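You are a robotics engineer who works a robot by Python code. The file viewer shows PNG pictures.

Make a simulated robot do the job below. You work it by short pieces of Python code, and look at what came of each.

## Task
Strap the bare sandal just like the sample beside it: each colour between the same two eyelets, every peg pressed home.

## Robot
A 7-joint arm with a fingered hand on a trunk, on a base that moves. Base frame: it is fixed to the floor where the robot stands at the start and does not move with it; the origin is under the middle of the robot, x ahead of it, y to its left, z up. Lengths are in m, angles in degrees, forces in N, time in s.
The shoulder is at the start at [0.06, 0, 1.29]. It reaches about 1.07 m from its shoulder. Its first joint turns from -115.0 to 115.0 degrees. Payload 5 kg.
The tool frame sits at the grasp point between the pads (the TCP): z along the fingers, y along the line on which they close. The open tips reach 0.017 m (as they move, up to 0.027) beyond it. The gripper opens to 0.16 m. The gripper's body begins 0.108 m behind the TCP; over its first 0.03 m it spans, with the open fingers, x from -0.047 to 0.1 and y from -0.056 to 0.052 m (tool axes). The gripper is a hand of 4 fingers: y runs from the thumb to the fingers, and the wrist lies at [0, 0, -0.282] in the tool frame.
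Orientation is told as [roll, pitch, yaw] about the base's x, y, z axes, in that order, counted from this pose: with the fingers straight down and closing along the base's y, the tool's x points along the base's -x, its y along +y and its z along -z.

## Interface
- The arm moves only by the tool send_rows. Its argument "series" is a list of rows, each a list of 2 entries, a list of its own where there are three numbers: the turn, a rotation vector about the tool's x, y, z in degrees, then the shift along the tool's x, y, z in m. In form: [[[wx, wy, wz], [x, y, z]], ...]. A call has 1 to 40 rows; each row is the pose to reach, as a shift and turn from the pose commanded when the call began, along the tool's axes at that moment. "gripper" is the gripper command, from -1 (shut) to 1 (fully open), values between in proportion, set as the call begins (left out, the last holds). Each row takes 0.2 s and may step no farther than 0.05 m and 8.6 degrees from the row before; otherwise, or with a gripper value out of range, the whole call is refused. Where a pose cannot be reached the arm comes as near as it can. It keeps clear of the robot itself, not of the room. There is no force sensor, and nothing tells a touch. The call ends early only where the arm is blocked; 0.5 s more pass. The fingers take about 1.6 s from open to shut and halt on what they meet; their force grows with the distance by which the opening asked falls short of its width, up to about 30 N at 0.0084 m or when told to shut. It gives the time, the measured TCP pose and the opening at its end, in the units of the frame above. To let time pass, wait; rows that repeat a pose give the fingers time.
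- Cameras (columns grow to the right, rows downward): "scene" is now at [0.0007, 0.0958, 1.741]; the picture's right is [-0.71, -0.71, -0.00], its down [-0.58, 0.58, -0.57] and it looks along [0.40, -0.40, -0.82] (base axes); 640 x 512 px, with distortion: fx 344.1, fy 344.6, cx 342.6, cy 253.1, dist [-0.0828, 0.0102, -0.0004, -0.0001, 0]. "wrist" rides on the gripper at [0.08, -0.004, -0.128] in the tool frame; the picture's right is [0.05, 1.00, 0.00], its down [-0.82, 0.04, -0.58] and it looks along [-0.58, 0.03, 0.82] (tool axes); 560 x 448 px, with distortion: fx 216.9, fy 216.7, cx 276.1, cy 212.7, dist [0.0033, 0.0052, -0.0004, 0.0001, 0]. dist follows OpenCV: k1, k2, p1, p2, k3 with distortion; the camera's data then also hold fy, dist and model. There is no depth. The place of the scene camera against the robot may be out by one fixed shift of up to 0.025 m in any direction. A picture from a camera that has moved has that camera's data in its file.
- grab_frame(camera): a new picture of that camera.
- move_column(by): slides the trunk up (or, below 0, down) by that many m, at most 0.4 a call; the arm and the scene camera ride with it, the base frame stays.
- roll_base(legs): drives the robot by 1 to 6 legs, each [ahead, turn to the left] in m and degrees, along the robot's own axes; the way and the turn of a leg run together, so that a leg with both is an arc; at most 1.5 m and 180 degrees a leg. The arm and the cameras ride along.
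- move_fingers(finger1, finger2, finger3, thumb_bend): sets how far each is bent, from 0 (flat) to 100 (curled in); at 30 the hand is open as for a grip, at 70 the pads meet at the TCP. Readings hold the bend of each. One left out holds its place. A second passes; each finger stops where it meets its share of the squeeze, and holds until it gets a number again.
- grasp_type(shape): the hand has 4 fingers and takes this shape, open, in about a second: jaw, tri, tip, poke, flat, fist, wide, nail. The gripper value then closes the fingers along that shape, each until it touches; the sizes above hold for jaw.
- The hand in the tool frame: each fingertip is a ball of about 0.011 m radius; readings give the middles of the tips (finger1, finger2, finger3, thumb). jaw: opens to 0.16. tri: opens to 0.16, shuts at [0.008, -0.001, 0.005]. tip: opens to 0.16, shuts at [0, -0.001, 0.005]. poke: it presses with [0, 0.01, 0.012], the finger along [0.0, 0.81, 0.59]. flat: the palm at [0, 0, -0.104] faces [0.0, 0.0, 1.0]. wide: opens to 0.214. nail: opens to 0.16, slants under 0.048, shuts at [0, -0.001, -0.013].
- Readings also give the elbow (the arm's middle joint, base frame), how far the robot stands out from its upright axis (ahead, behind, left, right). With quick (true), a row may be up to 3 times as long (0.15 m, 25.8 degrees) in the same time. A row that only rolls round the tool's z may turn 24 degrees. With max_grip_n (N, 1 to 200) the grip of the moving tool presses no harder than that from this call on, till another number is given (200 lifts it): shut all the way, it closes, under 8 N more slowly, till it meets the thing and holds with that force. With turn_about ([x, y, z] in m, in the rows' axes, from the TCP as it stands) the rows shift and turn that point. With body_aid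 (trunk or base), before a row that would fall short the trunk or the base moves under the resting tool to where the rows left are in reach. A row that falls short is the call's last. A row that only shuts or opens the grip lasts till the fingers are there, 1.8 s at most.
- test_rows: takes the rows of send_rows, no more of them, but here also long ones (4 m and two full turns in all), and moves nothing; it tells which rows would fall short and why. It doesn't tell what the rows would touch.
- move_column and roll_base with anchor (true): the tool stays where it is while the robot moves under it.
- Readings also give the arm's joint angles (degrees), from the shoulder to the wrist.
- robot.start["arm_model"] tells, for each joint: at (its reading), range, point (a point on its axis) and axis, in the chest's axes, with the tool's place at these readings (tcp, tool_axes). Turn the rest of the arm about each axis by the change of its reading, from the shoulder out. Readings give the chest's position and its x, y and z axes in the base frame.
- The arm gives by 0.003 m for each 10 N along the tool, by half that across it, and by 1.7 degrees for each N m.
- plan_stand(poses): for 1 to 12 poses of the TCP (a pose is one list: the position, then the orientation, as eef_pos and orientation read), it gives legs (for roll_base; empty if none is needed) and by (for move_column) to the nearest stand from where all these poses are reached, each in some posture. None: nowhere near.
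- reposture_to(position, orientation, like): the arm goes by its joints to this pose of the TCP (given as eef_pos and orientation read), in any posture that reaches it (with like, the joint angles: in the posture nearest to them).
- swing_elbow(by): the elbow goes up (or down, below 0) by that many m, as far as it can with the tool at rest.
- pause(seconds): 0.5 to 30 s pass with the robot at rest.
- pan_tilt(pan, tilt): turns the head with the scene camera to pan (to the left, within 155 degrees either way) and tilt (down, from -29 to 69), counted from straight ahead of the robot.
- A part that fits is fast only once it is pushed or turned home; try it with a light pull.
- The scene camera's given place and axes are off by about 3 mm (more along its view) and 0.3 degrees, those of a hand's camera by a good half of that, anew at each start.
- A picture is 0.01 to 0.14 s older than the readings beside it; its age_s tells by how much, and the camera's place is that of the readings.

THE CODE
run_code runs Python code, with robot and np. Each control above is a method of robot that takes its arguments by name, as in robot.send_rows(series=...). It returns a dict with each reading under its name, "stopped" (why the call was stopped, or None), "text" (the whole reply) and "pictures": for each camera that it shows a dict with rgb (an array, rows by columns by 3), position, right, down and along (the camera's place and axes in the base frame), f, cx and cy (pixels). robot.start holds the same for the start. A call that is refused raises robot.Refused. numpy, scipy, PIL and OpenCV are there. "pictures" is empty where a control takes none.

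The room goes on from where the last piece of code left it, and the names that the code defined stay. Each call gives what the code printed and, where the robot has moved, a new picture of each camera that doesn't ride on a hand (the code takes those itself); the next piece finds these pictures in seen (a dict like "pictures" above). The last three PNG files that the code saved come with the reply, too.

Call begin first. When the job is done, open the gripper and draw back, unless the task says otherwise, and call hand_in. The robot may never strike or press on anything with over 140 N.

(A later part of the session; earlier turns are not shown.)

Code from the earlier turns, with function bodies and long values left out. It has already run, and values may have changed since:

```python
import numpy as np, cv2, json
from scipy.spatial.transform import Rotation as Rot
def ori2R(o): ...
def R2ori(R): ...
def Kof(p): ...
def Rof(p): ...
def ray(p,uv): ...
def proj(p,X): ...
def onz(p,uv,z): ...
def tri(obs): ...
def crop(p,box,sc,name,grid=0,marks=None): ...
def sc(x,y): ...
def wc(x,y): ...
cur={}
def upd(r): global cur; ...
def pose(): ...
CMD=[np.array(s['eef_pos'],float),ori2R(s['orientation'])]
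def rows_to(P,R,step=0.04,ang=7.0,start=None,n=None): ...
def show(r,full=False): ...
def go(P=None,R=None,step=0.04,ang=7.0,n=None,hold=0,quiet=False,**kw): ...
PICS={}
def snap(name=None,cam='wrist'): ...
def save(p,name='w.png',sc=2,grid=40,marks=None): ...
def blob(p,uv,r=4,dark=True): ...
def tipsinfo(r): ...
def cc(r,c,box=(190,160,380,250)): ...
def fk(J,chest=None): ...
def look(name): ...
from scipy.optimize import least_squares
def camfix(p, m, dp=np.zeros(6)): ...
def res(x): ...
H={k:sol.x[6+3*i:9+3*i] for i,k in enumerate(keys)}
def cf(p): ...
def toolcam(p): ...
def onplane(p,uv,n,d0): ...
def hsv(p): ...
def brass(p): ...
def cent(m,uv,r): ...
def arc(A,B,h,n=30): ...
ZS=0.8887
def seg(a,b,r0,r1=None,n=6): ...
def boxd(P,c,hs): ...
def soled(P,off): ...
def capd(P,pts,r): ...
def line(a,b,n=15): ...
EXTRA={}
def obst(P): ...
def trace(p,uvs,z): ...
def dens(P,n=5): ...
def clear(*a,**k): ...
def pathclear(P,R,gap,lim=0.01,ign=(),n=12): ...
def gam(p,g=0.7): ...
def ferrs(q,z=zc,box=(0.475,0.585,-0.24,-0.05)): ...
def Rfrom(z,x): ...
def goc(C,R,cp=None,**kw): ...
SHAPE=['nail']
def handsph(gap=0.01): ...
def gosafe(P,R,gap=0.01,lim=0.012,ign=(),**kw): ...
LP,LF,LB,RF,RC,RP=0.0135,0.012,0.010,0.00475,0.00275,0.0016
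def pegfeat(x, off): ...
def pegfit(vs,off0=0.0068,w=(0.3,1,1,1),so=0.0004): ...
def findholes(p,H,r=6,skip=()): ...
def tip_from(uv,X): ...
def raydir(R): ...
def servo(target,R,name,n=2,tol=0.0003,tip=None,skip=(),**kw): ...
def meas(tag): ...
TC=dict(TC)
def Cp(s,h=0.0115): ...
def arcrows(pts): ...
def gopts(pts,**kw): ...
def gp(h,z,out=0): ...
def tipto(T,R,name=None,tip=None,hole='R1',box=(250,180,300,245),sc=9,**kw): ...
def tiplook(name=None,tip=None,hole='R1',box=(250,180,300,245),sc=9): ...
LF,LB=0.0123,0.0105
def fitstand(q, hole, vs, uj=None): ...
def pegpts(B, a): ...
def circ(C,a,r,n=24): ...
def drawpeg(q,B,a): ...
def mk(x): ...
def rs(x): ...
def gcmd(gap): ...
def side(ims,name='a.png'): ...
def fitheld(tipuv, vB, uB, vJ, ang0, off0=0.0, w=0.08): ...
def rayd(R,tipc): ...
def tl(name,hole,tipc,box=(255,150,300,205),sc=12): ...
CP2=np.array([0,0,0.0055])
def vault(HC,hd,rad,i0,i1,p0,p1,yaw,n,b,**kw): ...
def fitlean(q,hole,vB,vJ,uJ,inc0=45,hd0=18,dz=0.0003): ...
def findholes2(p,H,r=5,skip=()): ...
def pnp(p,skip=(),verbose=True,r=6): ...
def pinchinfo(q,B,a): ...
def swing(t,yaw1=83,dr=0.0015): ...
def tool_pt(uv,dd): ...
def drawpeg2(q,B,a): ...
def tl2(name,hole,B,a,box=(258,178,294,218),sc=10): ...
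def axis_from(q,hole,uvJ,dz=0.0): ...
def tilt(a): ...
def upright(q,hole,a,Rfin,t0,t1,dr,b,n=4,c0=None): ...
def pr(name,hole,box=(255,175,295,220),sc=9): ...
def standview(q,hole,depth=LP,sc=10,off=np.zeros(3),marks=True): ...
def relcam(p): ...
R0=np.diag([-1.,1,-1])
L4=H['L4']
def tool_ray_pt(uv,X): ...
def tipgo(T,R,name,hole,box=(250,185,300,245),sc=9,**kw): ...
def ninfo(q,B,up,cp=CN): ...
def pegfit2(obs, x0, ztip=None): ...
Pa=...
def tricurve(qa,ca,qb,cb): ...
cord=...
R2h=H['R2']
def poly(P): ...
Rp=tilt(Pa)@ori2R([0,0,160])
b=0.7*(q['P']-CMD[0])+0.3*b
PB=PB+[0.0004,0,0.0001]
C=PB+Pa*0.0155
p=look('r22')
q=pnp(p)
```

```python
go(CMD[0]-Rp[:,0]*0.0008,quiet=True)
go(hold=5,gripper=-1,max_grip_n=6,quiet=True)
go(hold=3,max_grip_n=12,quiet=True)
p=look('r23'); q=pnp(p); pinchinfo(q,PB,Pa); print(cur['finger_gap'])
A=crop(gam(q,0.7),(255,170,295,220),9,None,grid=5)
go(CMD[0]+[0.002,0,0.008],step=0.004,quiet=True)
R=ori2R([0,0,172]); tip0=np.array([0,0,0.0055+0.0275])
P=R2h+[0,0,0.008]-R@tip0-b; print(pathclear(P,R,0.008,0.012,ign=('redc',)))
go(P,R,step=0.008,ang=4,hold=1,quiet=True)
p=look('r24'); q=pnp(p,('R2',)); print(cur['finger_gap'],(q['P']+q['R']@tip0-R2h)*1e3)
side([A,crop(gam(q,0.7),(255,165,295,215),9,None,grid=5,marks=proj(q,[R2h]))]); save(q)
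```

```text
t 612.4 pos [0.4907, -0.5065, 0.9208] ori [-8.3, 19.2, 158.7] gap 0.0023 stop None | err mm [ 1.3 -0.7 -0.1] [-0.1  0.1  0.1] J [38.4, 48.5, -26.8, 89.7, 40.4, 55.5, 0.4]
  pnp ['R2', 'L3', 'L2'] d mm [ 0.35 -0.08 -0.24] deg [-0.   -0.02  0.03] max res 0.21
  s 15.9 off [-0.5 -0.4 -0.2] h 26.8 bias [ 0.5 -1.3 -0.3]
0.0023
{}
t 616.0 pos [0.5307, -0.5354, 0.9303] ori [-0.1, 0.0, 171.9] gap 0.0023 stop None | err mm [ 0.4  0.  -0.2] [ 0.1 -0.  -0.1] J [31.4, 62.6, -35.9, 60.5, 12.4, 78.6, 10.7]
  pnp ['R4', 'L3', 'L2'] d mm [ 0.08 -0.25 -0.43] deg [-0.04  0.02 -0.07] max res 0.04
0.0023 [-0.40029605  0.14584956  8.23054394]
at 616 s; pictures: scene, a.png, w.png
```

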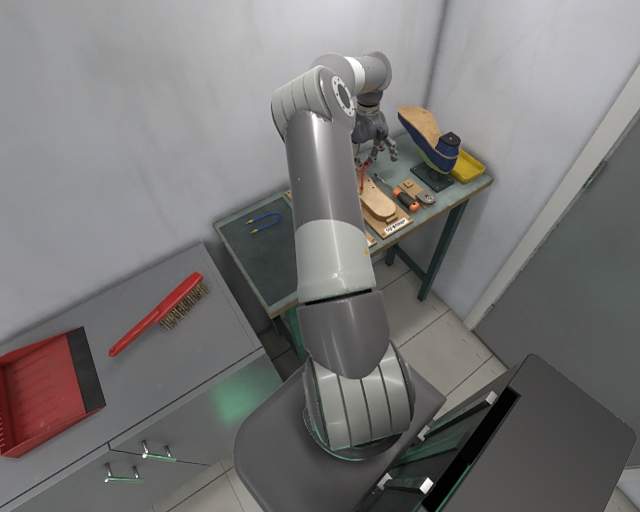

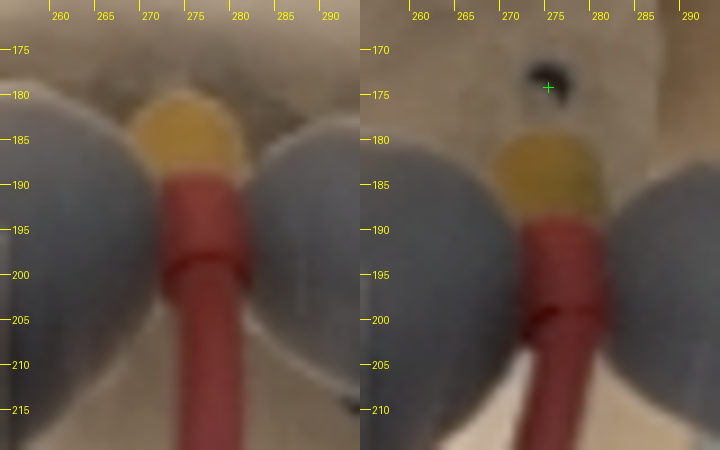

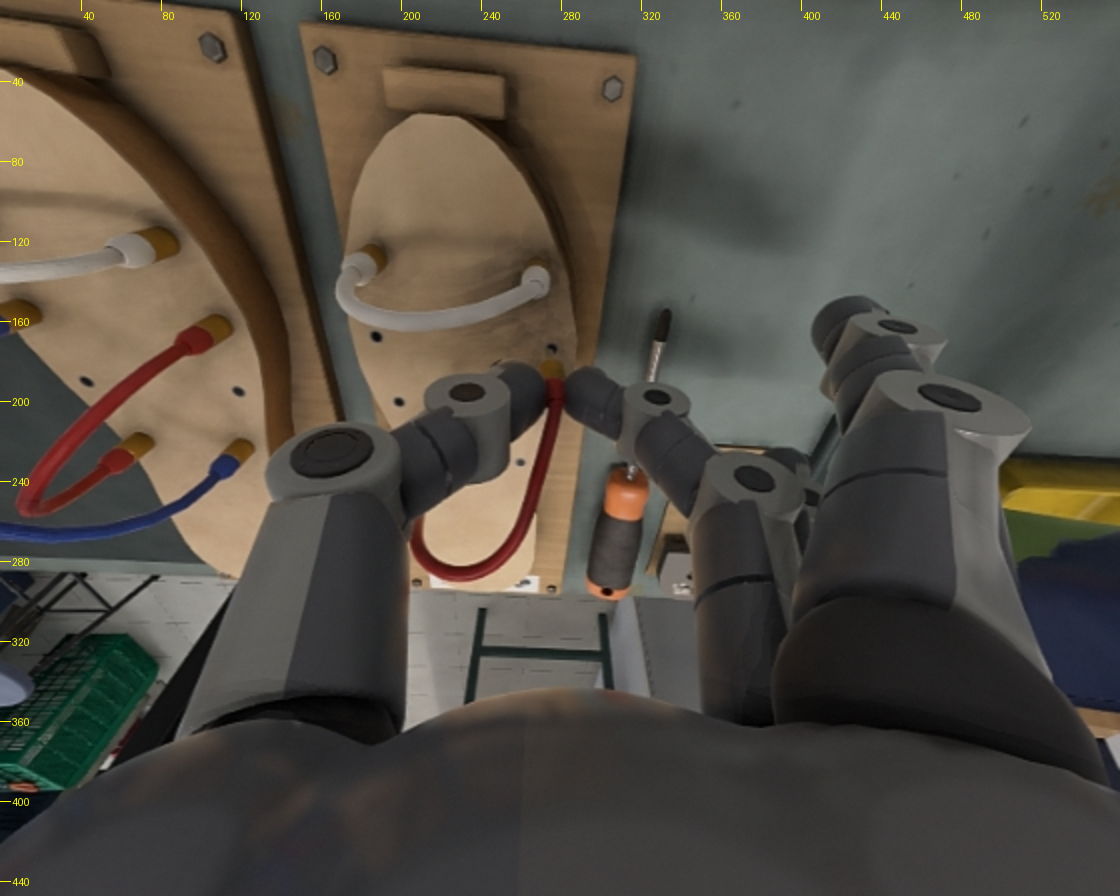

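```python
tipsinfo(cur); print(PICS['v34']['tips'],PICS['v46']['tips'])
side([crop(gam(q,0.6),(260,165,292,210),16,None,grid=5),crop(gam(PICS['v45'],0.6),(260,165,292,210),16,None,grid=5)])
```

```text
tip gap 0.0023 bend [27.0, 68.0, 27.0, 70.0] [[0.0301, 0.0951, 0.0048], [0.0002, 0.0139, 0.0078], [-0.03, 0.0936, 0.003], [0.0006, -0.0134, 0.0038]]
[[0.0307, 0.0941, 0.0052], [0.0004, 0.0132, 0.0063], [-0.0295, 0.0952, 0.0043], [0.0, -0.0145, 0.0044]] [[0.029, 0.0948, 0.0035], [-0.0005, 0.0106, 0.0051], [-0.0304, 0.0951, 0.0042], [0.0002, -0.0127, 0.0036]]
at 616 s; pictures: a.png
```

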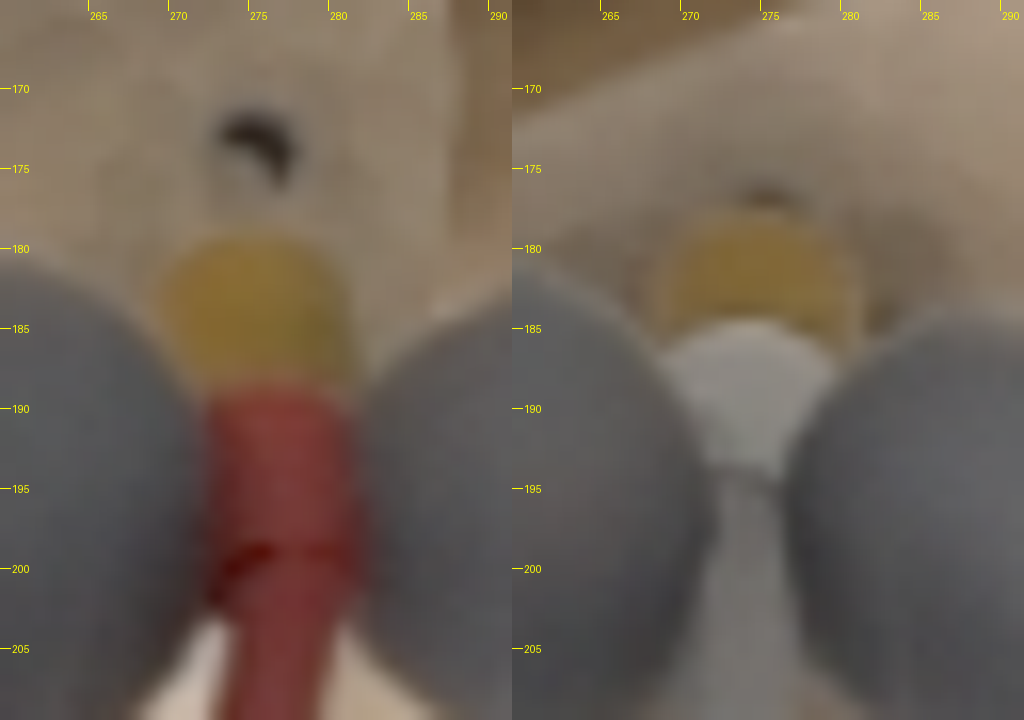

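```python
def fithand(tipuv,vB,vJ,uJ,ang0,s0):
    def mod(x):
        d=np.array([np.tan(x[0]),np.tan(x[3]),1.]); d/=np.linalg.norm(d); n=np.array([np.cos(x[0]),0,-np.sin(x[0])])
        B=np.array([0,x[4],0.0055])+n*x[2]+d*x[1]; c=TC['position']-B; m=c-d*(c@d); m/=np.linalg.norm(m)
        return B,-d,proj(TC,[B+d*(LP-RP),B+m*RF,B-d*LF+m*RF,B-d*LF])
    def rs(x):
        B,a,m=mod(x); return np.r_[(m[0]-tipuv)/0.3,(m[1,1]-vB)/0.4,(m[2,1]-vJ)/0.3,(m[3,0]-uJ)/0.3,(x[0]-ang0)/0.08,x[2]/0.0007,(x[1]-s0)/0.0007]
    sol=least_squares(rs,[ang0,s0,0,0,0],x_scale=[.1,.001,.001,.1,.001]); B,a,m=mod(sol.x)
    print(' ang',np.degrees(sol.x[0]).round(1),'s',(sol.x[1]*1e3).round(1),'off',(sol.x[2]*1e3).round(1),'side',np.degrees(sol.x[3]).round(1),'y',(sol.x[4]*1e3).round(1),'res',sol.fun.round(1))
    return B,a
Bt,at=fithand([274.3,175.8],179.2,188.4,276.3,0,0.0158); TIP=Bt-at*(LP-RP); print(TIP)
Rb=ori2R([0,0,172]); R=tilt(Rb@at).T@Rb; print(Rot.from_matrix(R@R0.T).as_euler('xyz',degrees=True),clear(R2h+[0,0,-0.012]-R@TIP,R,0.008,0.012,ign=('redc',)))
b=q['P']-CMD[0]
q,A=tipgo(R2h-rayd(R,TIP)*0.005,R,'r25','R2',box=(260,165,292,210),sc=14,step=0.002,hold=1); A.save('a.png')
```

```text
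ang 6.3 s 15.6 off -0.2 side -4.2 y 1.0 res [-0.   0.4 -0.6 -0.1  0.   1.4 -0.3 -0.3]
[ 0.00277178 -0.00098218  0.0328107 ]
[  4.23892074  -6.28695747 171.76709608] [(2.8, 'th', 'sole'), (6.4, 'f2', 'sole'), (7.0, 'th', 'white'), (7.2, 'cam', 'wall')]
  pnp ['R4', 'L3'] d mm [-0.39  0.13 -0.48] deg [-0.04  0.02 -0.07] max res 0.07
 tip-hole [ 3.  -0.   4.2] miss [ 0.4 -0. ] hole px [274.3 176.4] bias [ 0.1 -1.2 -0.6] gap 0.0023 [4.1, -6.2, 171.7]
at 618 s; pictures: scene, a.png
```

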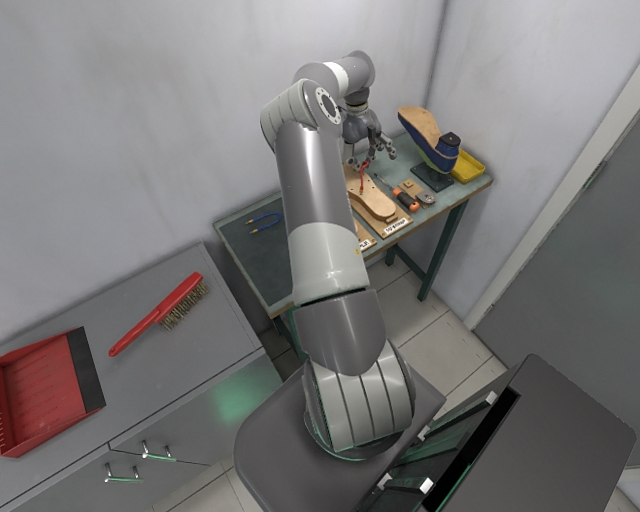

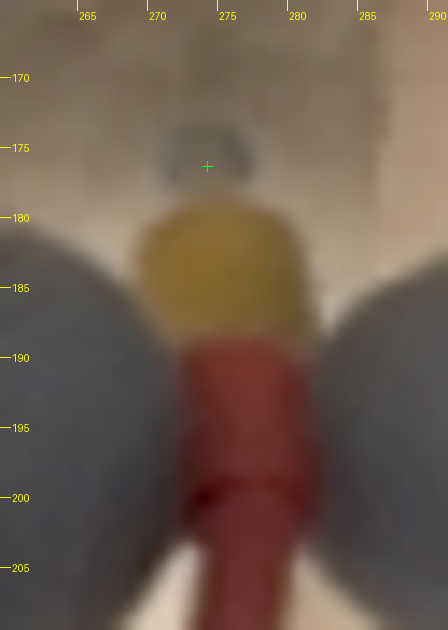

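```python
b=q['P']-CMD[0]
q,A=tipgo(R2h+[0,0,-0.0005],R,'r26','R2',box=(260,165,292,210),sc=11,step=0.0015,hold=1)
go(hold=2,max_grip_n=18,quiet=True)
q,Bm=tipgo(R2h+[0,0,-0.005],R,'r27','R2',box=(260,165,292,210),sc=11,step=0.0012,hold=1)
side([A,Bm])
```

```text
pnp ['R4', 'L3'] d mm [ 0.41  0.27 -0.94] deg [-0.06  0.02 -0.12] max res 0.05
 tip-hole [-0.5  0.1 -0.4] miss [-0.2  0.1] hole px [274.4 175.7] bias [-0.4 -1.2 -0.5] gap 0.0023 [4.1, -6.2, 171.7]
  pnp ['L3', 'L2'] d mm [-0.85  0.1  -0.25] deg [-0.01 -0.1   0.6 ] max res 1.26
 tip-hole [-0.8  0.9 -4. ] miss [1.7 0.9] hole px [275.6 177.7] bias [-0.7 -0.4  0.4] gap 0.0018 [4.2, -6.3, 171.6]
at 622 s; pictures: scene, a.png
```

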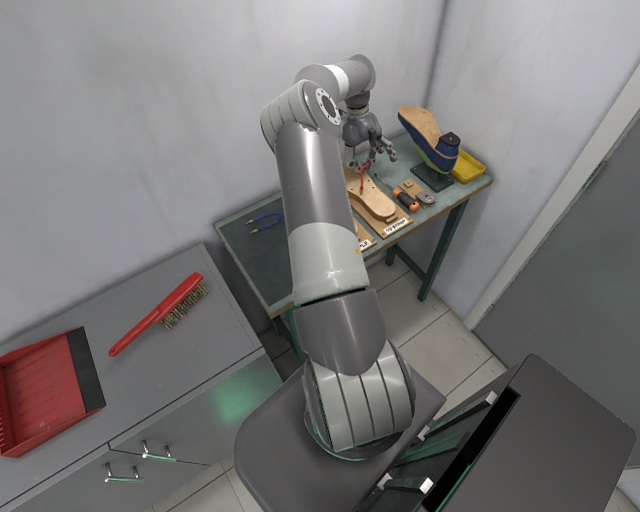

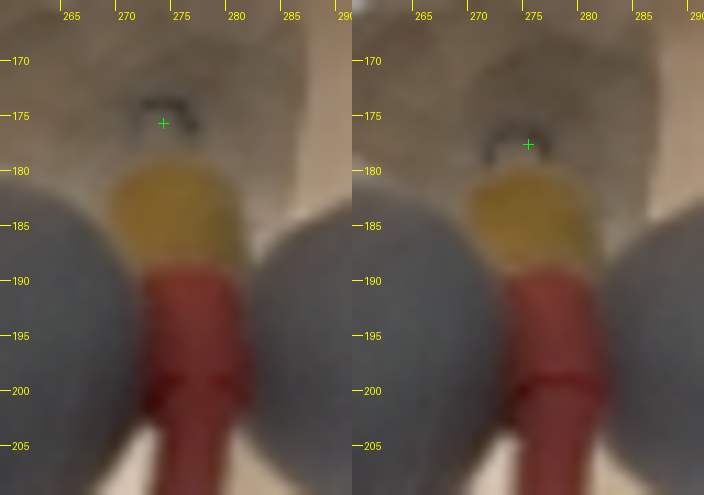

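```python
go(CMD[0]+[0,0,-0.0045],step=0.0012,hold=1,quiet=True)
USED=['R1','L1','L4','R2']
q,A=pr('r28','R2')
go(CMD[0]+[0,0,0.0015],quiet=True); go(hold=2,gripper=-0.8,max_grip_n=200,quiet=True)
R=ori2R([0,2,172]); b=np.array([-0.0001,-0.0011,-0.0005])
go(R2h+[0,0,0.0045+0.0185]-R@CP2-b,R,n=3,hold=1,quiet=True)
q,A=pr('r29','R2')
side([standview(q,'R2',depth=0.009,marks=False),standview(q,'R2',depth=0.009)])
```

```text
t 623.2 pos [0.5326, -0.5344, 0.914] ori [4.2, -6.2, 171.6] gap 0.0018 stop None | err mm [ 1.3 -0.2  1.2] [ 0.  -0.1 -0.2] J [28.3, 66.8, -39.0, 56.4, 7.5, 80.7, 15.3]
  pnp ['R4', 'L3', 'L2'] d mm [-0.32  0.04  0.49] deg [ 0.02 -0.08  0.59] max res 0.42
pinch-hole [ 0.1  1.2 19.7] bias [-0.2 -1.   1.1] gap 0.0018 [27.0, 68.0, 27.0, 70.0]
t 627.1 pos [0.5313, -0.5356, 0.9177] ori [-0.1, 1.9, 171.9] gap 0.0153 stop None | err mm [ 0.9 -0.  -0.1] [ 0.1  0.1 -0.1] J [31.9, 62.1, -34.4, 63.1, 14.9, 74.2, 10.6]
  pnp ['L2'] d mm [-0.04 -0.79 -0.28] deg [-0.02  0.   -0.  ] max res 0.01
pinch-hole [ 0.  -0.6 23.2] bias [-0.1 -1.7 -0.3] gap 0.0153 [2.0, 66.0, 2.0, 67.0]
at 627 s; pictures: scene, a.png
```

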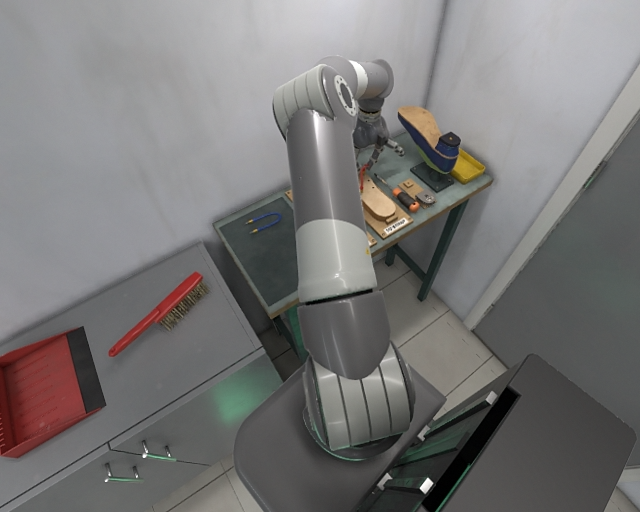

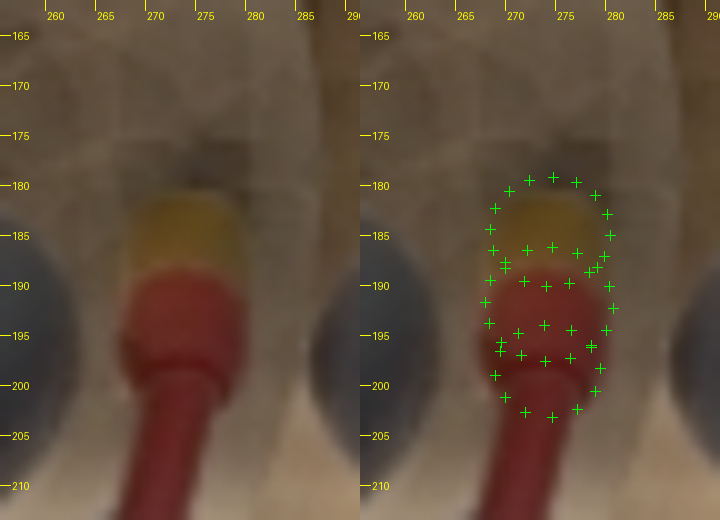

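```python
go(CMD[0]+[-0.0011,0.0008,0],quiet=True)
go(hold=3,gripper=-1,max_grip_n=8,quiet=True); go(hold=4,max_grip_n=200,quiet=True)
go(CMD[0]+[0.0008,-0.0002,-0.005],step=0.0015,hold=1,quiet=True)
q,A=pr('r30','R2'); ims=[standview(q,'R2',sc=7)]
for i,d in enumerate((0.004,0.003)):
    go(CMD[0]+[0,0,-d],step=0.0015,hold=1,quiet=True)
    q,A=pr('r31_%d'%i,'R2'); ims.append(standview(q,'R2',sc=7))
side(ims)
```

```text
t 633.0 pos [0.5289, -0.5357, 0.917] ori [0.2, 2.1, 171.8] gap 0.0056 stop None | err mm [-1.2 -0.7  4.2] [-0.2 -0.1 -0.2] J [31.8, 62.0, -34.3, 63.6, 15.2, 73.5, 10.6]
  pnp ['R4', 'L3', 'L2'] d mm [ 0.72 -0.02 -1.22] deg [ 0.02 -0.08  0.09] max res 0.06
pinch-hole [-1.1  0.  21.5] bias [-0.9 -1.7  3. ] gap 0.0056 [26.0, 69.0, 26.0, 69.0]
t 635.0 pos [0.5303, -0.5358, 0.9141] ori [0.3, 2.2, 171.9] gap 0.0055 stop None | err mm [ 0.2 -0.8  5.3] [-0.3 -0.2 -0.1] J [31.8, 62.2, -34.3, 63.5, 15.3, 73.3, 10.7]
  pnp ['R4', 'L2'] d mm [-0.09 -0.09  0.02] deg [ 0.01 -0.02  0.05] max res 0.02
pinch-hole [-0.5 -0.2 19.9] bias [-0.3 -1.8  5.4] gap 0.0055 [26.0, 69.0, 26.0, 69.0]
t 636.7 pos [0.5308, -0.5355, 0.9141] ori [0.4, 2.2, 171.9] gap 0.0056 stop None | err mm [ 0.7 -0.5  8.3] [-0.4 -0.1 -0.1] J [31.8, 62.3, -34.2, 63.5, 15.5, 73.1, 10.8]
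  pnp ['R4', 'L2'] d mm [-0.36 -0.3  -1.12] deg [ 0.01 -0.05  0.07] max res 0.05
pinch-hole [-0.3 -0.1 18.7] bias [-0.1 -1.7  7.2] gap 0.0056 [26.0, 69.0, 26.0, 69.0]
at 637 s; pictures: scene, a.png
```

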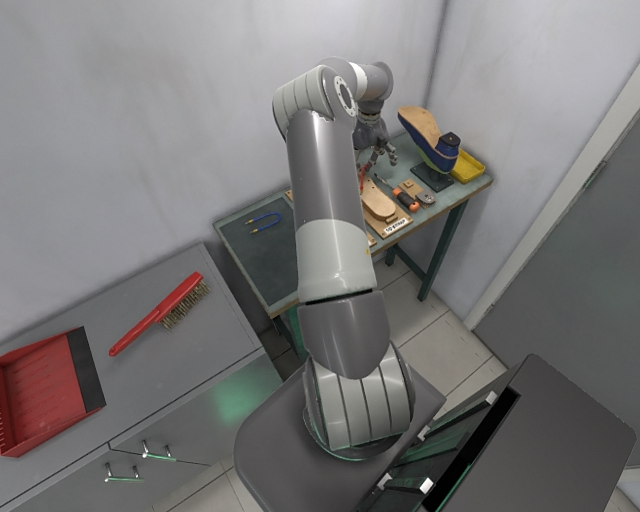

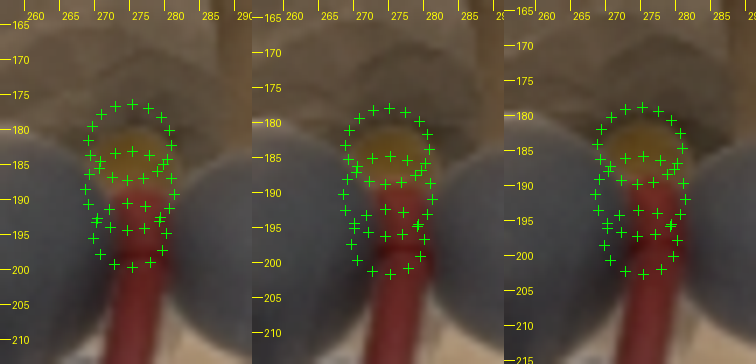

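```python
ims=[]
for i,d in enumerate((0.002,0.002,0.002)):
    go(CMD[0]+[0,0,-d],step=0.001,hold=1,quiet=True)
    q,A=pr('r32_%d'%i,'R2'); ims.append(standview(q,'R2',sc=10))
    if (q['P']+q['R']@CP2)[2]-ZS<0.0148: break
side(ims)
```

```text
t 638.8 pos [0.5315, -0.5361, 0.9136] ori [0.4, 2.3, 171.9] gap 0.0064 stop None | err mm [ 1.4 -1.1  9.8] [-0.4 -0.2 -0.1] J [31.8, 62.3, -34.2, 63.5, 15.5, 72.9, 10.8]
  pnp ['R4', 'L2'] d mm [-1.06  0.3  -1.28] deg [ 0.02 -0.05  0.05] max res 0.05
pinch-hole [-0.3 -0.1 18.1] bias [-0.1 -1.7  8.6] gap 0.0064 [26.0, 69.0, 26.0, 69.0]
t 640.3 pos [0.5307, -0.5357, 0.9096] ori [0.4, 2.2, 171.9] gap 0.0064 stop None | err mm [ 0.6 -0.7  7.8] [-0.4 -0.1 -0.1] J [31.8, 62.5, -34.1, 63.6, 15.7, 72.6, 10.9]
  pnp ['R4', 'L2'] d mm [-0.43  0.13 -0.71] deg [ 0.   -0.02  0.01] max res 0.03
pinch-hole [-0.5  0.1 14.6] bias [-0.3 -1.5  7.1] gap 0.0064 [26.0, 69.0, 26.0, 69.0]
at 640 s; pictures: scene, a.png
```

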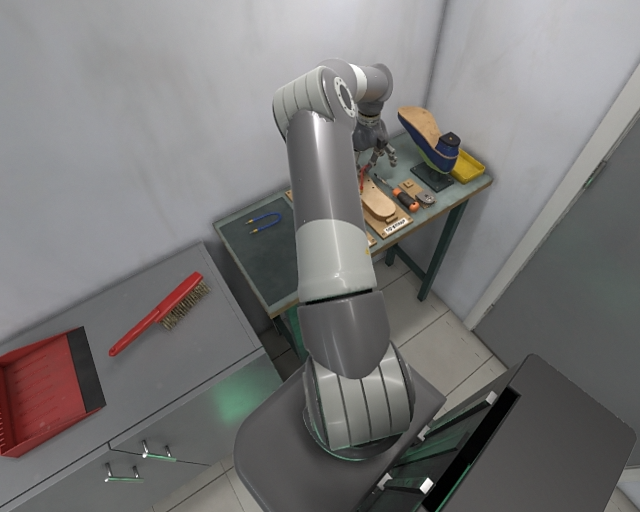

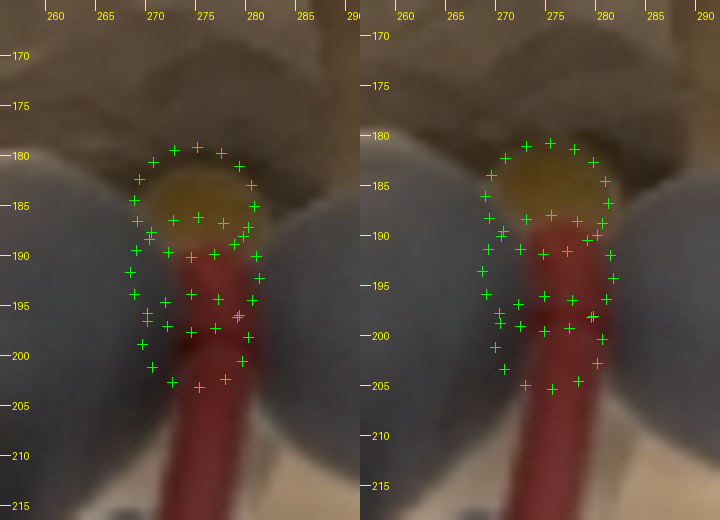

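```python
go(CMD[0]+[0,0,-0.0015],step=0.001,hold=1,quiet=True)
q,A=pr('r33','R2'); ims=[standview(q,'R2',sc=10)]
go(CMD[0]+[0,0,0.009],step=0.002,quiet=True); go(hold=3,gripper=-0.72,max_grip_n=200,quiet=True)
q,A=pr('r34','R2'); ims.append(standview(q,'R2',sc=10))
go(CMD[0]+[0,0,0.02],step=0.01,quiet=True); go(CMD[0]+[0,0,0.085],step=0.02,quiet=True)
p=look('r35'); q35=pnp(p); save(p)
side(ims)
EXTRA.pop('redc'); EXTRA.pop('L4peg'); EXTRA['red']=(arc(R2h,L4,0.075),0.005)
for yaw in (30,38,50,70,90,200,218,230):
    for pit in (-10,0,10):
        R=ori2R([0,pit,yaw]); print(yaw,pit,clear(L4+[0,0,0.0145]-R@CP2,R,0.008,0.008,ign=(('th','sole'),('f2','sole'))),clear(L4+[0,0,0.023]-R@CP2,R,0.02,0.004,ign=(('th','sole'),('f2','sole'))))
```

```text
t 641.6 pos [0.531, -0.536, 0.9093] ori [0.4, 2.2, 171.9] gap 0.0064 stop None | err mm [ 0.9 -1.   9. ] [-0.4 -0.1 -0.1] J [31.9, 62.7, -34.1, 63.4, 15.7, 72.7, 10.9]
  pnp ['R4', 'L2'] d mm [-0.28  0.2  -0.61] deg [-0.   -0.02  0.  ] max res 0.02
pinch-hole [-0.  -0.1 14.4] bias [ 0.2 -1.7  8.4] gap 0.0064 [26.0, 69.0, 26.0, 69.0]
t 645.9 pos [0.5314, -0.5349, 0.9093] ori [0.0, 2.0, 171.9] gap 0.0234 stop None | err mm [1.3 0.1 0. ] [ 0.   0.  -0.1] J [31.9, 62.5, -34.0, 63.5, 15.4, 73.0, 10.8]
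  pnp ['R4', 'L2'] d mm [-0.76 -0.55 -0.5 ] deg [-0.01 -0.    0.01] max res 0.02
pinch-hole [-0.8  0.3 14.5] bias [-0.6 -1.4 -0.5] gap 0.0234 [2.0, 64.0, 3.0, 64.0]
t 648.9 pos [0.5291, -0.5344, 1.0148] ori [0.0, 2.0, 171.9] gap 0.0234 stop None | err mm [-1.   0.6  0.5] [ 0.   0.  -0.1] J [30.8, 55.8, -37.7, 60.7, 9.1, 85.1, 8.1]
  pnp ['L3', 'L2'] d mm [ 0.45 -0.6  -0.37] deg [-0.05 -0.03 -0.03] max res 0.02
30 -10 [(-4.0, 'th', 'red'), (-1.0, 'f2', 'red')] [(-5.2, 'th', 'red')]
30 0 [(-13.0, 'th', 'red'), (-1.0, 'f2', 'red'), (7.0, 'f3', 'ssole')] [(-13.1, 'th', 'red')]
30 10 [(-16.6, 'th', 'red'), (-1.0, 'f2', 'red'), (1.7, 'f3', 'ssole'), (7.7, 'f3', 'sstraps')] [(-16.6, 'th', 'red')]
38 -10 [(-10.7, 'th', 'red'), (-1.0, 'f2', 'red')] [(-11.7, 'th', 'red')]
38 0 [(-17.3, 'th', 'red'), (-1.0, 'f2', 'red'), (7.0, 'f3', 'ssole')] [(-17.3, 'th', 'red')]
38 10 [(-10.5, 'th', 'red'), (-1.0, 'f2', 'red'), (1.7, 'f3', 'ssole')] [(-11.5, 'th', 'red')]
50 -10 [(-17.2, 'th', 'red'), (-1.0, 'f2', 'red')] [(-16.3, 'th', 'red')]
50 0 [(-9.6, 'th', 'red'), (-1.0, 'f2', 'red')] [(-9.7, 'th', 'red')]
50 10 [(-1.0, 'f2', 'red'), (-1.0, 'th', 'red'), (3.3, 'f3', 'ssole')] [(-1.6, 'th', 'red')]
70 -10 [(-1.2, 'th', 'red'), (-1.0, 'f2', 'red'), (1.7, 'f1', 'sole')] [(-0.2, 'th', 'red')]
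70 0 [(-1.0, 'f2', 'red'), (-1.0, 'th', 'red'), (7.0, 'f1', 'sole')] []
70 10 [(-1.0, 'f2', 'red'), (-1.0, 'th', 'red')] []
90 -10 [(-1.0, 'f2', 'red'), (-1.0, 'th', 'red'), (1.7, 'f1', 'sole')] []
90 0 [(-1.0, 'f2', 'red'), (-1.0, 'th', 'red'), (7.0, 'f1', 'sole')] []
90 10 [(-1.0, 'f2', 'red'), (-1.0, 'th', 'red'), (5.9, 'f3', 'sole')] []
200 -10 [(-13.1, 'f2', 'red'), (-7.4, 'f1', 'red'), (-1.0, 'th', 'red'), (3.9, 'f1', 'sole'), (7.2, 'f1', 'white')] [(-11.5, 'f2', 'red'), (-5.1, 'f1', 'red')]
200 0 [(-9.6, 'f1', 'red'), (-3.7, 'f2', 'red'), (-1.0, 'th', 'red')] [(-6.3, 'f1', 'red'), (-3.1, 'f2', 'red')]
200 10 [(-9.2, 'f1', 'red'), (-1.0, 'f2', 'red'), (-1.0, 'th', 'red')] [(-5.6, 'f1', 'red')]
218 -10 [(-10.7, 'f1', 'white'), (-8.4, 'f2', 'red'), (-1.0, 'th', 'red'), (1.7, 'f1', 'sole'), (4.2, 'f3', 'red')] [(-10.5, 'f1', 'white'), (-9.7, 'f2', 'red')]
218 0 [(-17.4, 'f2', 'red'), (-10.2, 'f1', 'white'), (-1.0, 'th', 'red'), (7.0, 'f1', 'sole')] [(-17.9, 'f2', 'red'), (-10.6, 'f1', 'white')]
218 10 [(-11.0, 'f1', 'white'), (-8.7, 'f2', 'red'), (-1.0, 'th', 'red'), (4.5, 'f1', 'red')] [(-11.9, 'f1', 'white'), (-9.9, 'f2', 'red')]
230 -10 [(-10.2, 'f1', 'white'), (-8.4, 'f3', 'red'), (-1.0, 'f2', 'red'), (-1.0, 'th', 'red'), (1.7, 'f1', 'sole')] [(-10.1, 'f1', 'white'), (-4.8, 'f3', 'red'), (0.6, 'f2', 'red')]
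230 0 [(-10.2, 'f1', 'white'), (-8.3, 'f2', 'red'), (-4.4, 'f3', 'red'), (-1.0, 'th', 'red'), (7.0, 'f1', 'sole')] [(-8.0, 'f2', 'red'), (-7.6, 'f1', 'white'), (-2.2, 'f3', 'red')]
230 10 [(-16.7, 'f2', 'red'), (-8.2, 'f1', 'white'), (-1.0, 'th', 'red'), (-0.3, 'f3', 'red'), (6.2, 'f3', 'sole')] [(-16.1, 'f2', 'red'), (-7.3, 'f1', 'white'), (1.0, 'f3', 'red')]
at 649 s; pictures: scene, w.png, a.png
```

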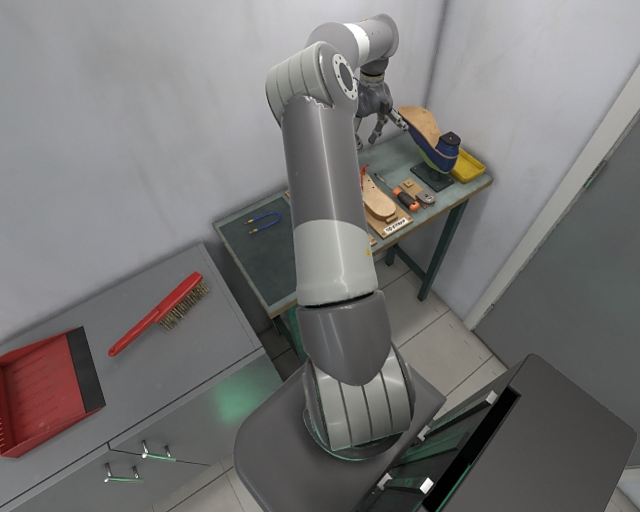

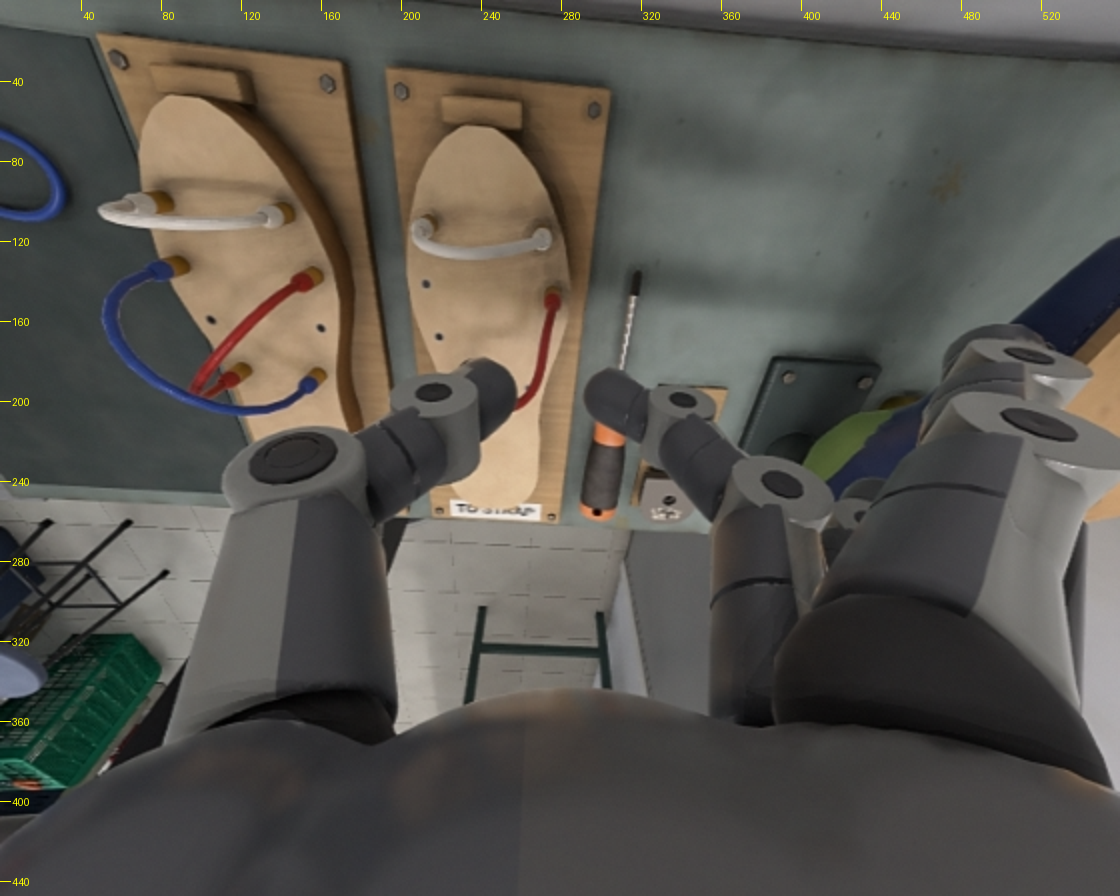

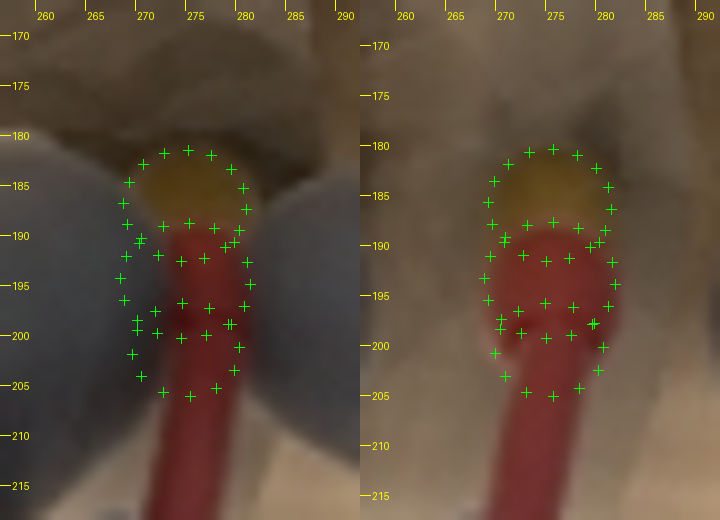

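```python
R=ori2R([0,0,112]); b=np.array([-0.0009,-0.0015,-0.0005])
print(clear(L4+[0,0,0.0145]-R@CP2,R,0.008,0.012))
gosafe(L4+[0,0,0.115]-R@CP2-b,R,0.023,0.005,quiet=True)
p=look('r36'); q36=pnp(p); save(p)
```

```text
[(-1.0, 'f2', 'red'), (-1.0, 'th', 'red'), (3.0, 'f2', 'sole'), (3.0, 'th', 'sole'), (7.0, 'f3', 'sole')]
t 651.8 pos [0.4781, -0.4665, 1.0092] ori [0.0, 0.1, 112.0] gap 0.0234 stop None | err mm [-0.1  0.3 -0.5] [-0.1 -0.   0. ] J [14.6, 51.1, -54.4, 83.4, 20.3, 80.0, 60.1]
  pnp ['R4', 'L3', 'L2'] d mm [-0.17 -0.66 -0.76] deg [-0.03  0.03 -0.01] max res 0.04
at 652 s; pictures: scene, w.png
```

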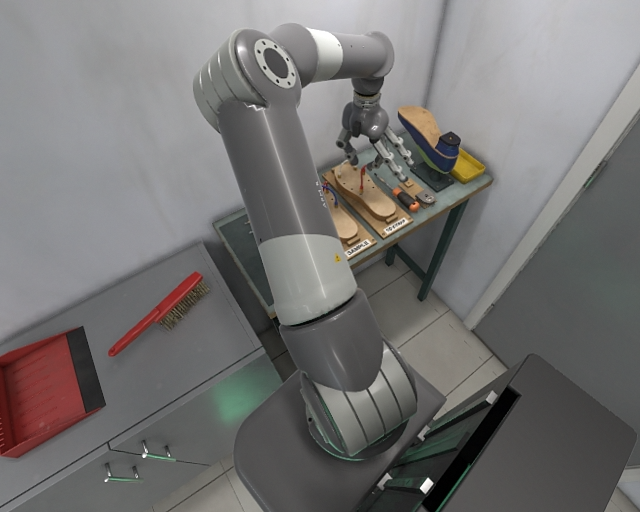

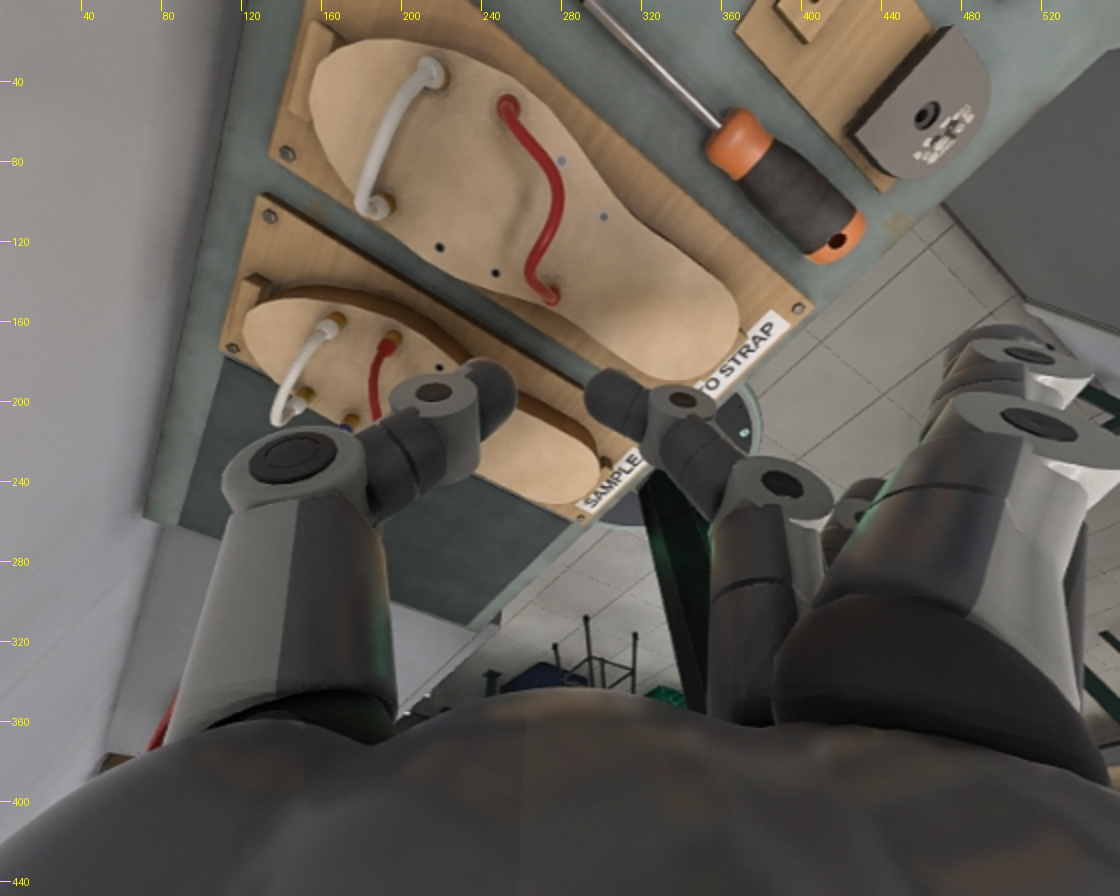

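```python
R=ori2R([0,0,95]); b=q36['P']-CMD[0]
print(clear(L4+[0,0,0.0145]-ori2R([0,0,135])@CP2,ori2R([0,0,135]),0.008,0.012))
go(L4+[0.004,0,0.1]-R@CP2-b,R,quiet=True,gripper=-0.62)
go(L4+[0.003,0,0.05]-R@CP2-b,R,step=0.012,quiet=True)
go(L4+[0,0,0.0235]-R@CP2-b,R,step=0.008,hold=1,quiet=True,gripper=-0.78)
q,A=pr('r37','L4'); save(q)
side([standview(q,'L4',depth=0.0085,marks=False),standview(q,'L4',depth=0.0085)])
```

```text
[(-1.0, 'f2', 'red'), (-1.0, 'th', 'red'), (3.0, 'f2', 'sole'), (3.0, 'th', 'sole'), (9.7, 'f3', 'sole')]
t 656.0 pos [0.4786, -0.4659, 0.9187] ori [0.1, 0.0, 95.0] gap 0.0183 stop None | err mm [ 0.6  1.  -0. ] [-0.   0.1 -0. ] J [14.0, 60.8, -55.2, 85.2, 32.8, 74.0, 73.6]
  pnp ['R4', 'R3', 'L2'] d mm [-0.24 -1.28 -0.45] deg [ 0.06 -0.08  0.1 ] max res 0.21
pinch-hole [ 0.3 -0.3 24.1] bias [-0.4 -1.7 -0.5] gap 0.0183 [1.0, 66.0, 3.0, 66.0]
at 656 s; pictures: scene, w.png, a.png
```

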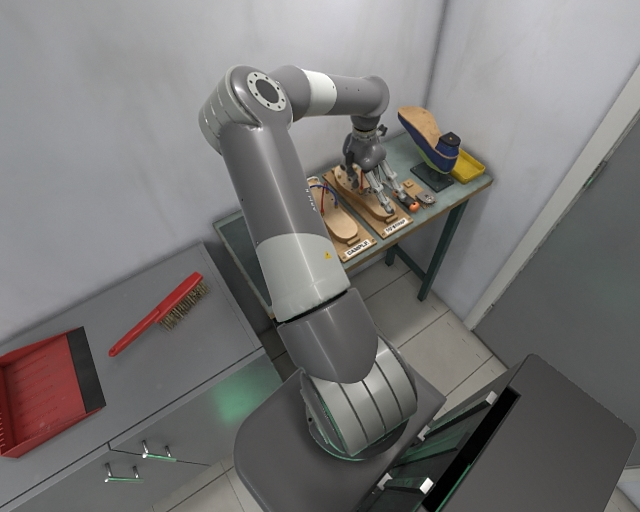

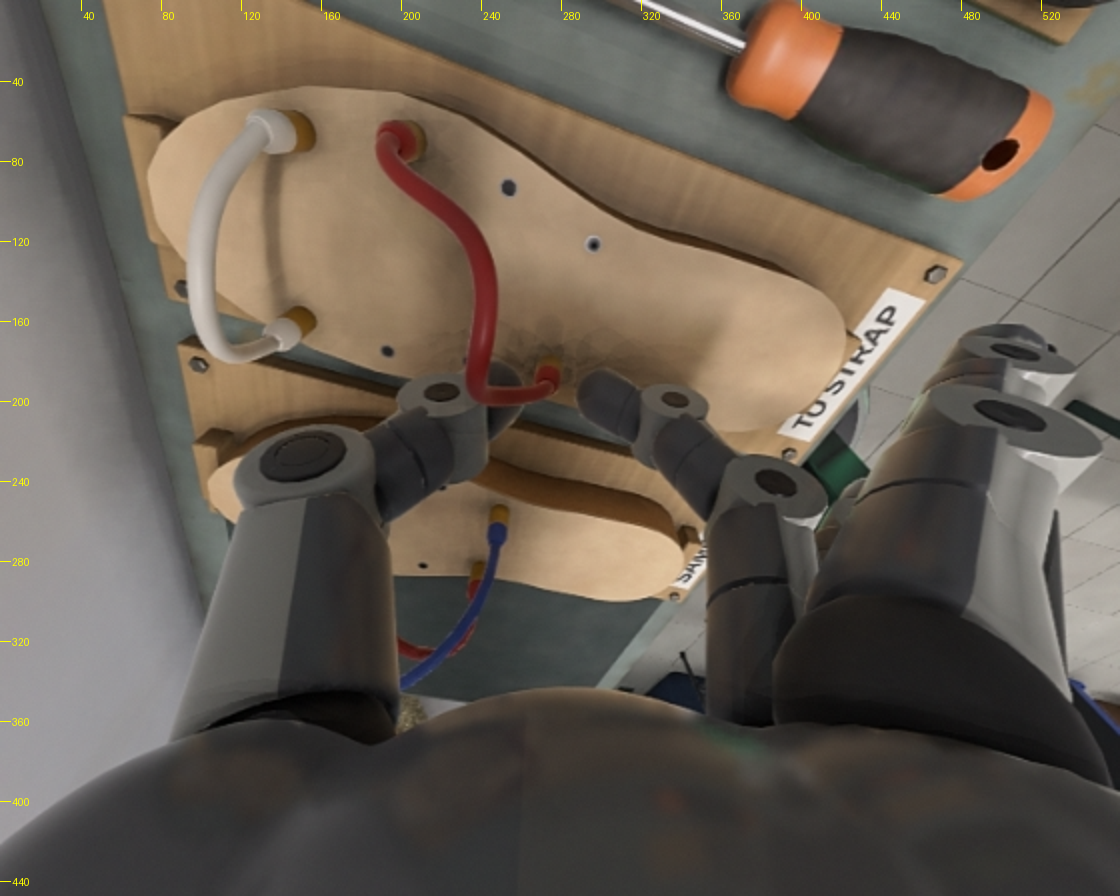

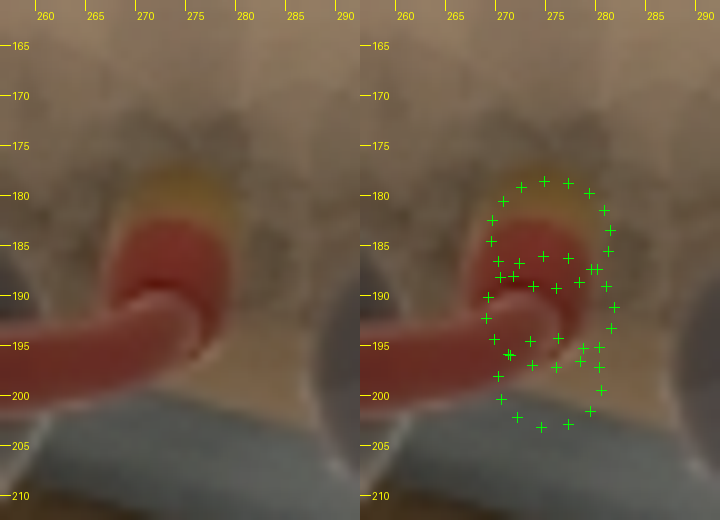

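```python
B,up=fitstand(q,'L4',[189.3,182.2,176.3],273.3)
B,up=fitstand(q,'L4',[np.nan,182.2,176.3],273.3)
def fit_in_hole(hole,obs):
    def mod(x):
        a=np.array([x[0],x[1],1.]); a/=np.linalg.norm(a); return H[hole]+a*(LP-x[2])+np.array([x[3],x[4],0]),a
    def rs(x):
        B,a=mod(x); return np.concatenate([(proj(q_,B+a*s)[0]-uv)*w/0.4 for q_,s,uv,w in obs]+[x[3:5]/0.0003])
    sol=least_squares(rs,[0,0,0.008,0,0],x_scale=[.1,.1,.001,.001,.001]); B,a=mod(sol.x)
    print('  lean',np.degrees(np.arccos(a[2])).round(1),'toward',np.degrees(np.arctan2(a[1],a[0])).round(0),'depth',(sol.x[2]*1e3).round(1),sol.fun.round(1)); return B,a
side([crop(gam(q36,0.7),(258,130,292,164),14,None,grid=5,marks=drawpeg2(q36,B,up)),crop(gam(q,0.7),(257,170,291,204),14,None,grid=5,marks=drawpeg2(q,B,up))])
```

```text
lean fwd,left [-7.5 -5.9] +- 1.2 depth mm 12.5 +- 0.9 res [ 0.5 -0.2  0.1]
  lean fwd,left [-6.3 -6.3] +- 1.6 depth mm 12.8 +- 0.9 res [nan  0. -0.]
at 656 s; pictures: a.png
```

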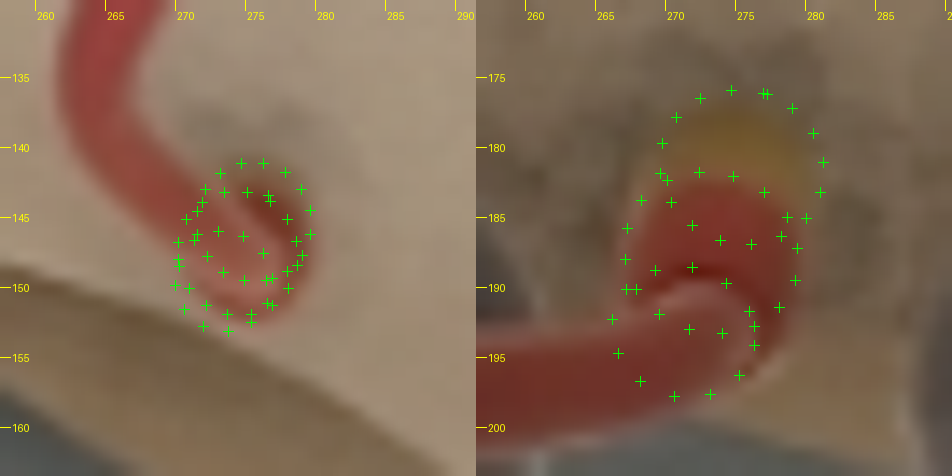

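```python
go(CMD[0]+[0.002,0,0.03],step=0.01,quiet=True,gripper=-0.65)
p=look('r38'); q38=pnp(p)
go(CMD[0]+[0.002,0,0.07],step=0.02,quiet=True)
R=ori2R([0,-36,85]); P=np.array([0.43,-0.47,0.935])
print(clear(P,R,0.028,0.02))
gosafe([0.43,-0.47,1.02],R,0.028,0.005,quiet=True)
gosafe(P,R,0.028,0.004,step=0.02,quiet=True)
p=look('r39'); q=pnp(p); save(p)
side([standview(q,'L4',marks=False,sc=7),standview(q,'L4',depth=0.0085,sc=7),standview(q,'R2',sc=7),standview(q38,'L4',depth=0.0085,sc=7)])
```

```text
t 657.8 pos [0.4803, -0.4676, 0.9491] ori [0.1, 0.0, 95.0] gap 0.0278 stop None | err mm [ 0.3 -0.7  0.4] [-0.   0.1 -0. ] J [13.4, 58.5, -56.4, 84.6, 29.8, 76.9, 73.8]
  pnp ['R4', 'R3', 'L3', 'L2'] d mm [-0.46 -0.5  -0.85] deg [ 0.03 -0.02  0.12] max res 0.52
[(-3.3, 'th', 'red')]
Traceback (most recent call last):
  File "code161", line 7, in <module>
    gosafe(P,R,0.028,0.004,step=0.02,quiet=True)
    ~~~~~~^^^^^^^^^^^^^^^^^^^^^^^^^^^^^^^^^^^^^^
  File "code33", line 5, in gosafe
    if w: raise Exception('close: %s'%w)
          ^^^^^^^^^^^^^^^^^^^^^^^^^^^^^^
Exception: close: {('th', 'red'): (-3.3, 1.0)}
at 661 s; pictures: scene
```

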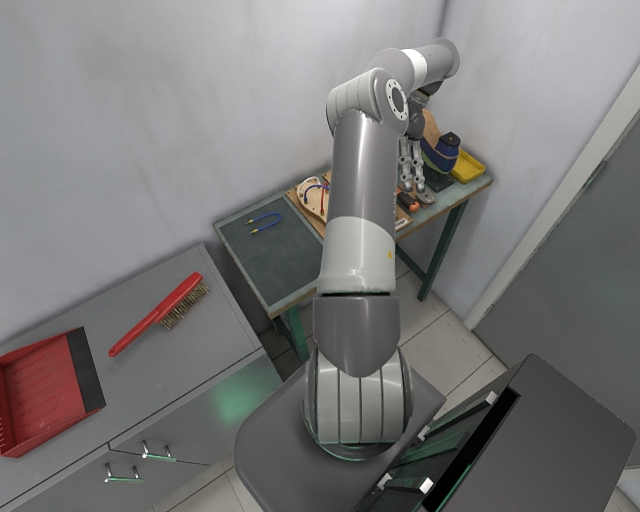

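```python
P=np.array([0.403,-0.47,0.935]); R=ori2R([0,-36,80])
print(clear(P,R,0.028,0.02))
gosafe([0.403,-0.47,1.02],R,0.028,0.005,quiet=True)
gosafe(P,R,0.028,0.004,step=0.02,quiet=True)
p=look('r39'); q=pnp(p); save(p)
side([standview(q,'L4',marks=False,sc=7),standview(q,'L4',depth=0.0085,sc=7),standview(q,'R2',sc=7),standview(q38,'L4',depth=0.0085,sc=7)])
```

```text
[]
t 663.2 pos [0.4033, -0.47, 0.9347] ori [-0.3, -36.0, 80.0] gap 0.0279 stop None | err mm [ 0.3  0.  -0.3] [-0.  -0.2 -0.2] J [42.7, 67.8, -42.6, 63.0, 10.8, 122.7, 61.4]
  pnp ['R4', 'R3', 'L3', 'L2'] d mm [-0.61 -0.15 -0.69] deg [-0.04  0.01  0.06] max res 0.06
at 663 s; pictures: scene, w.png, a.png
```

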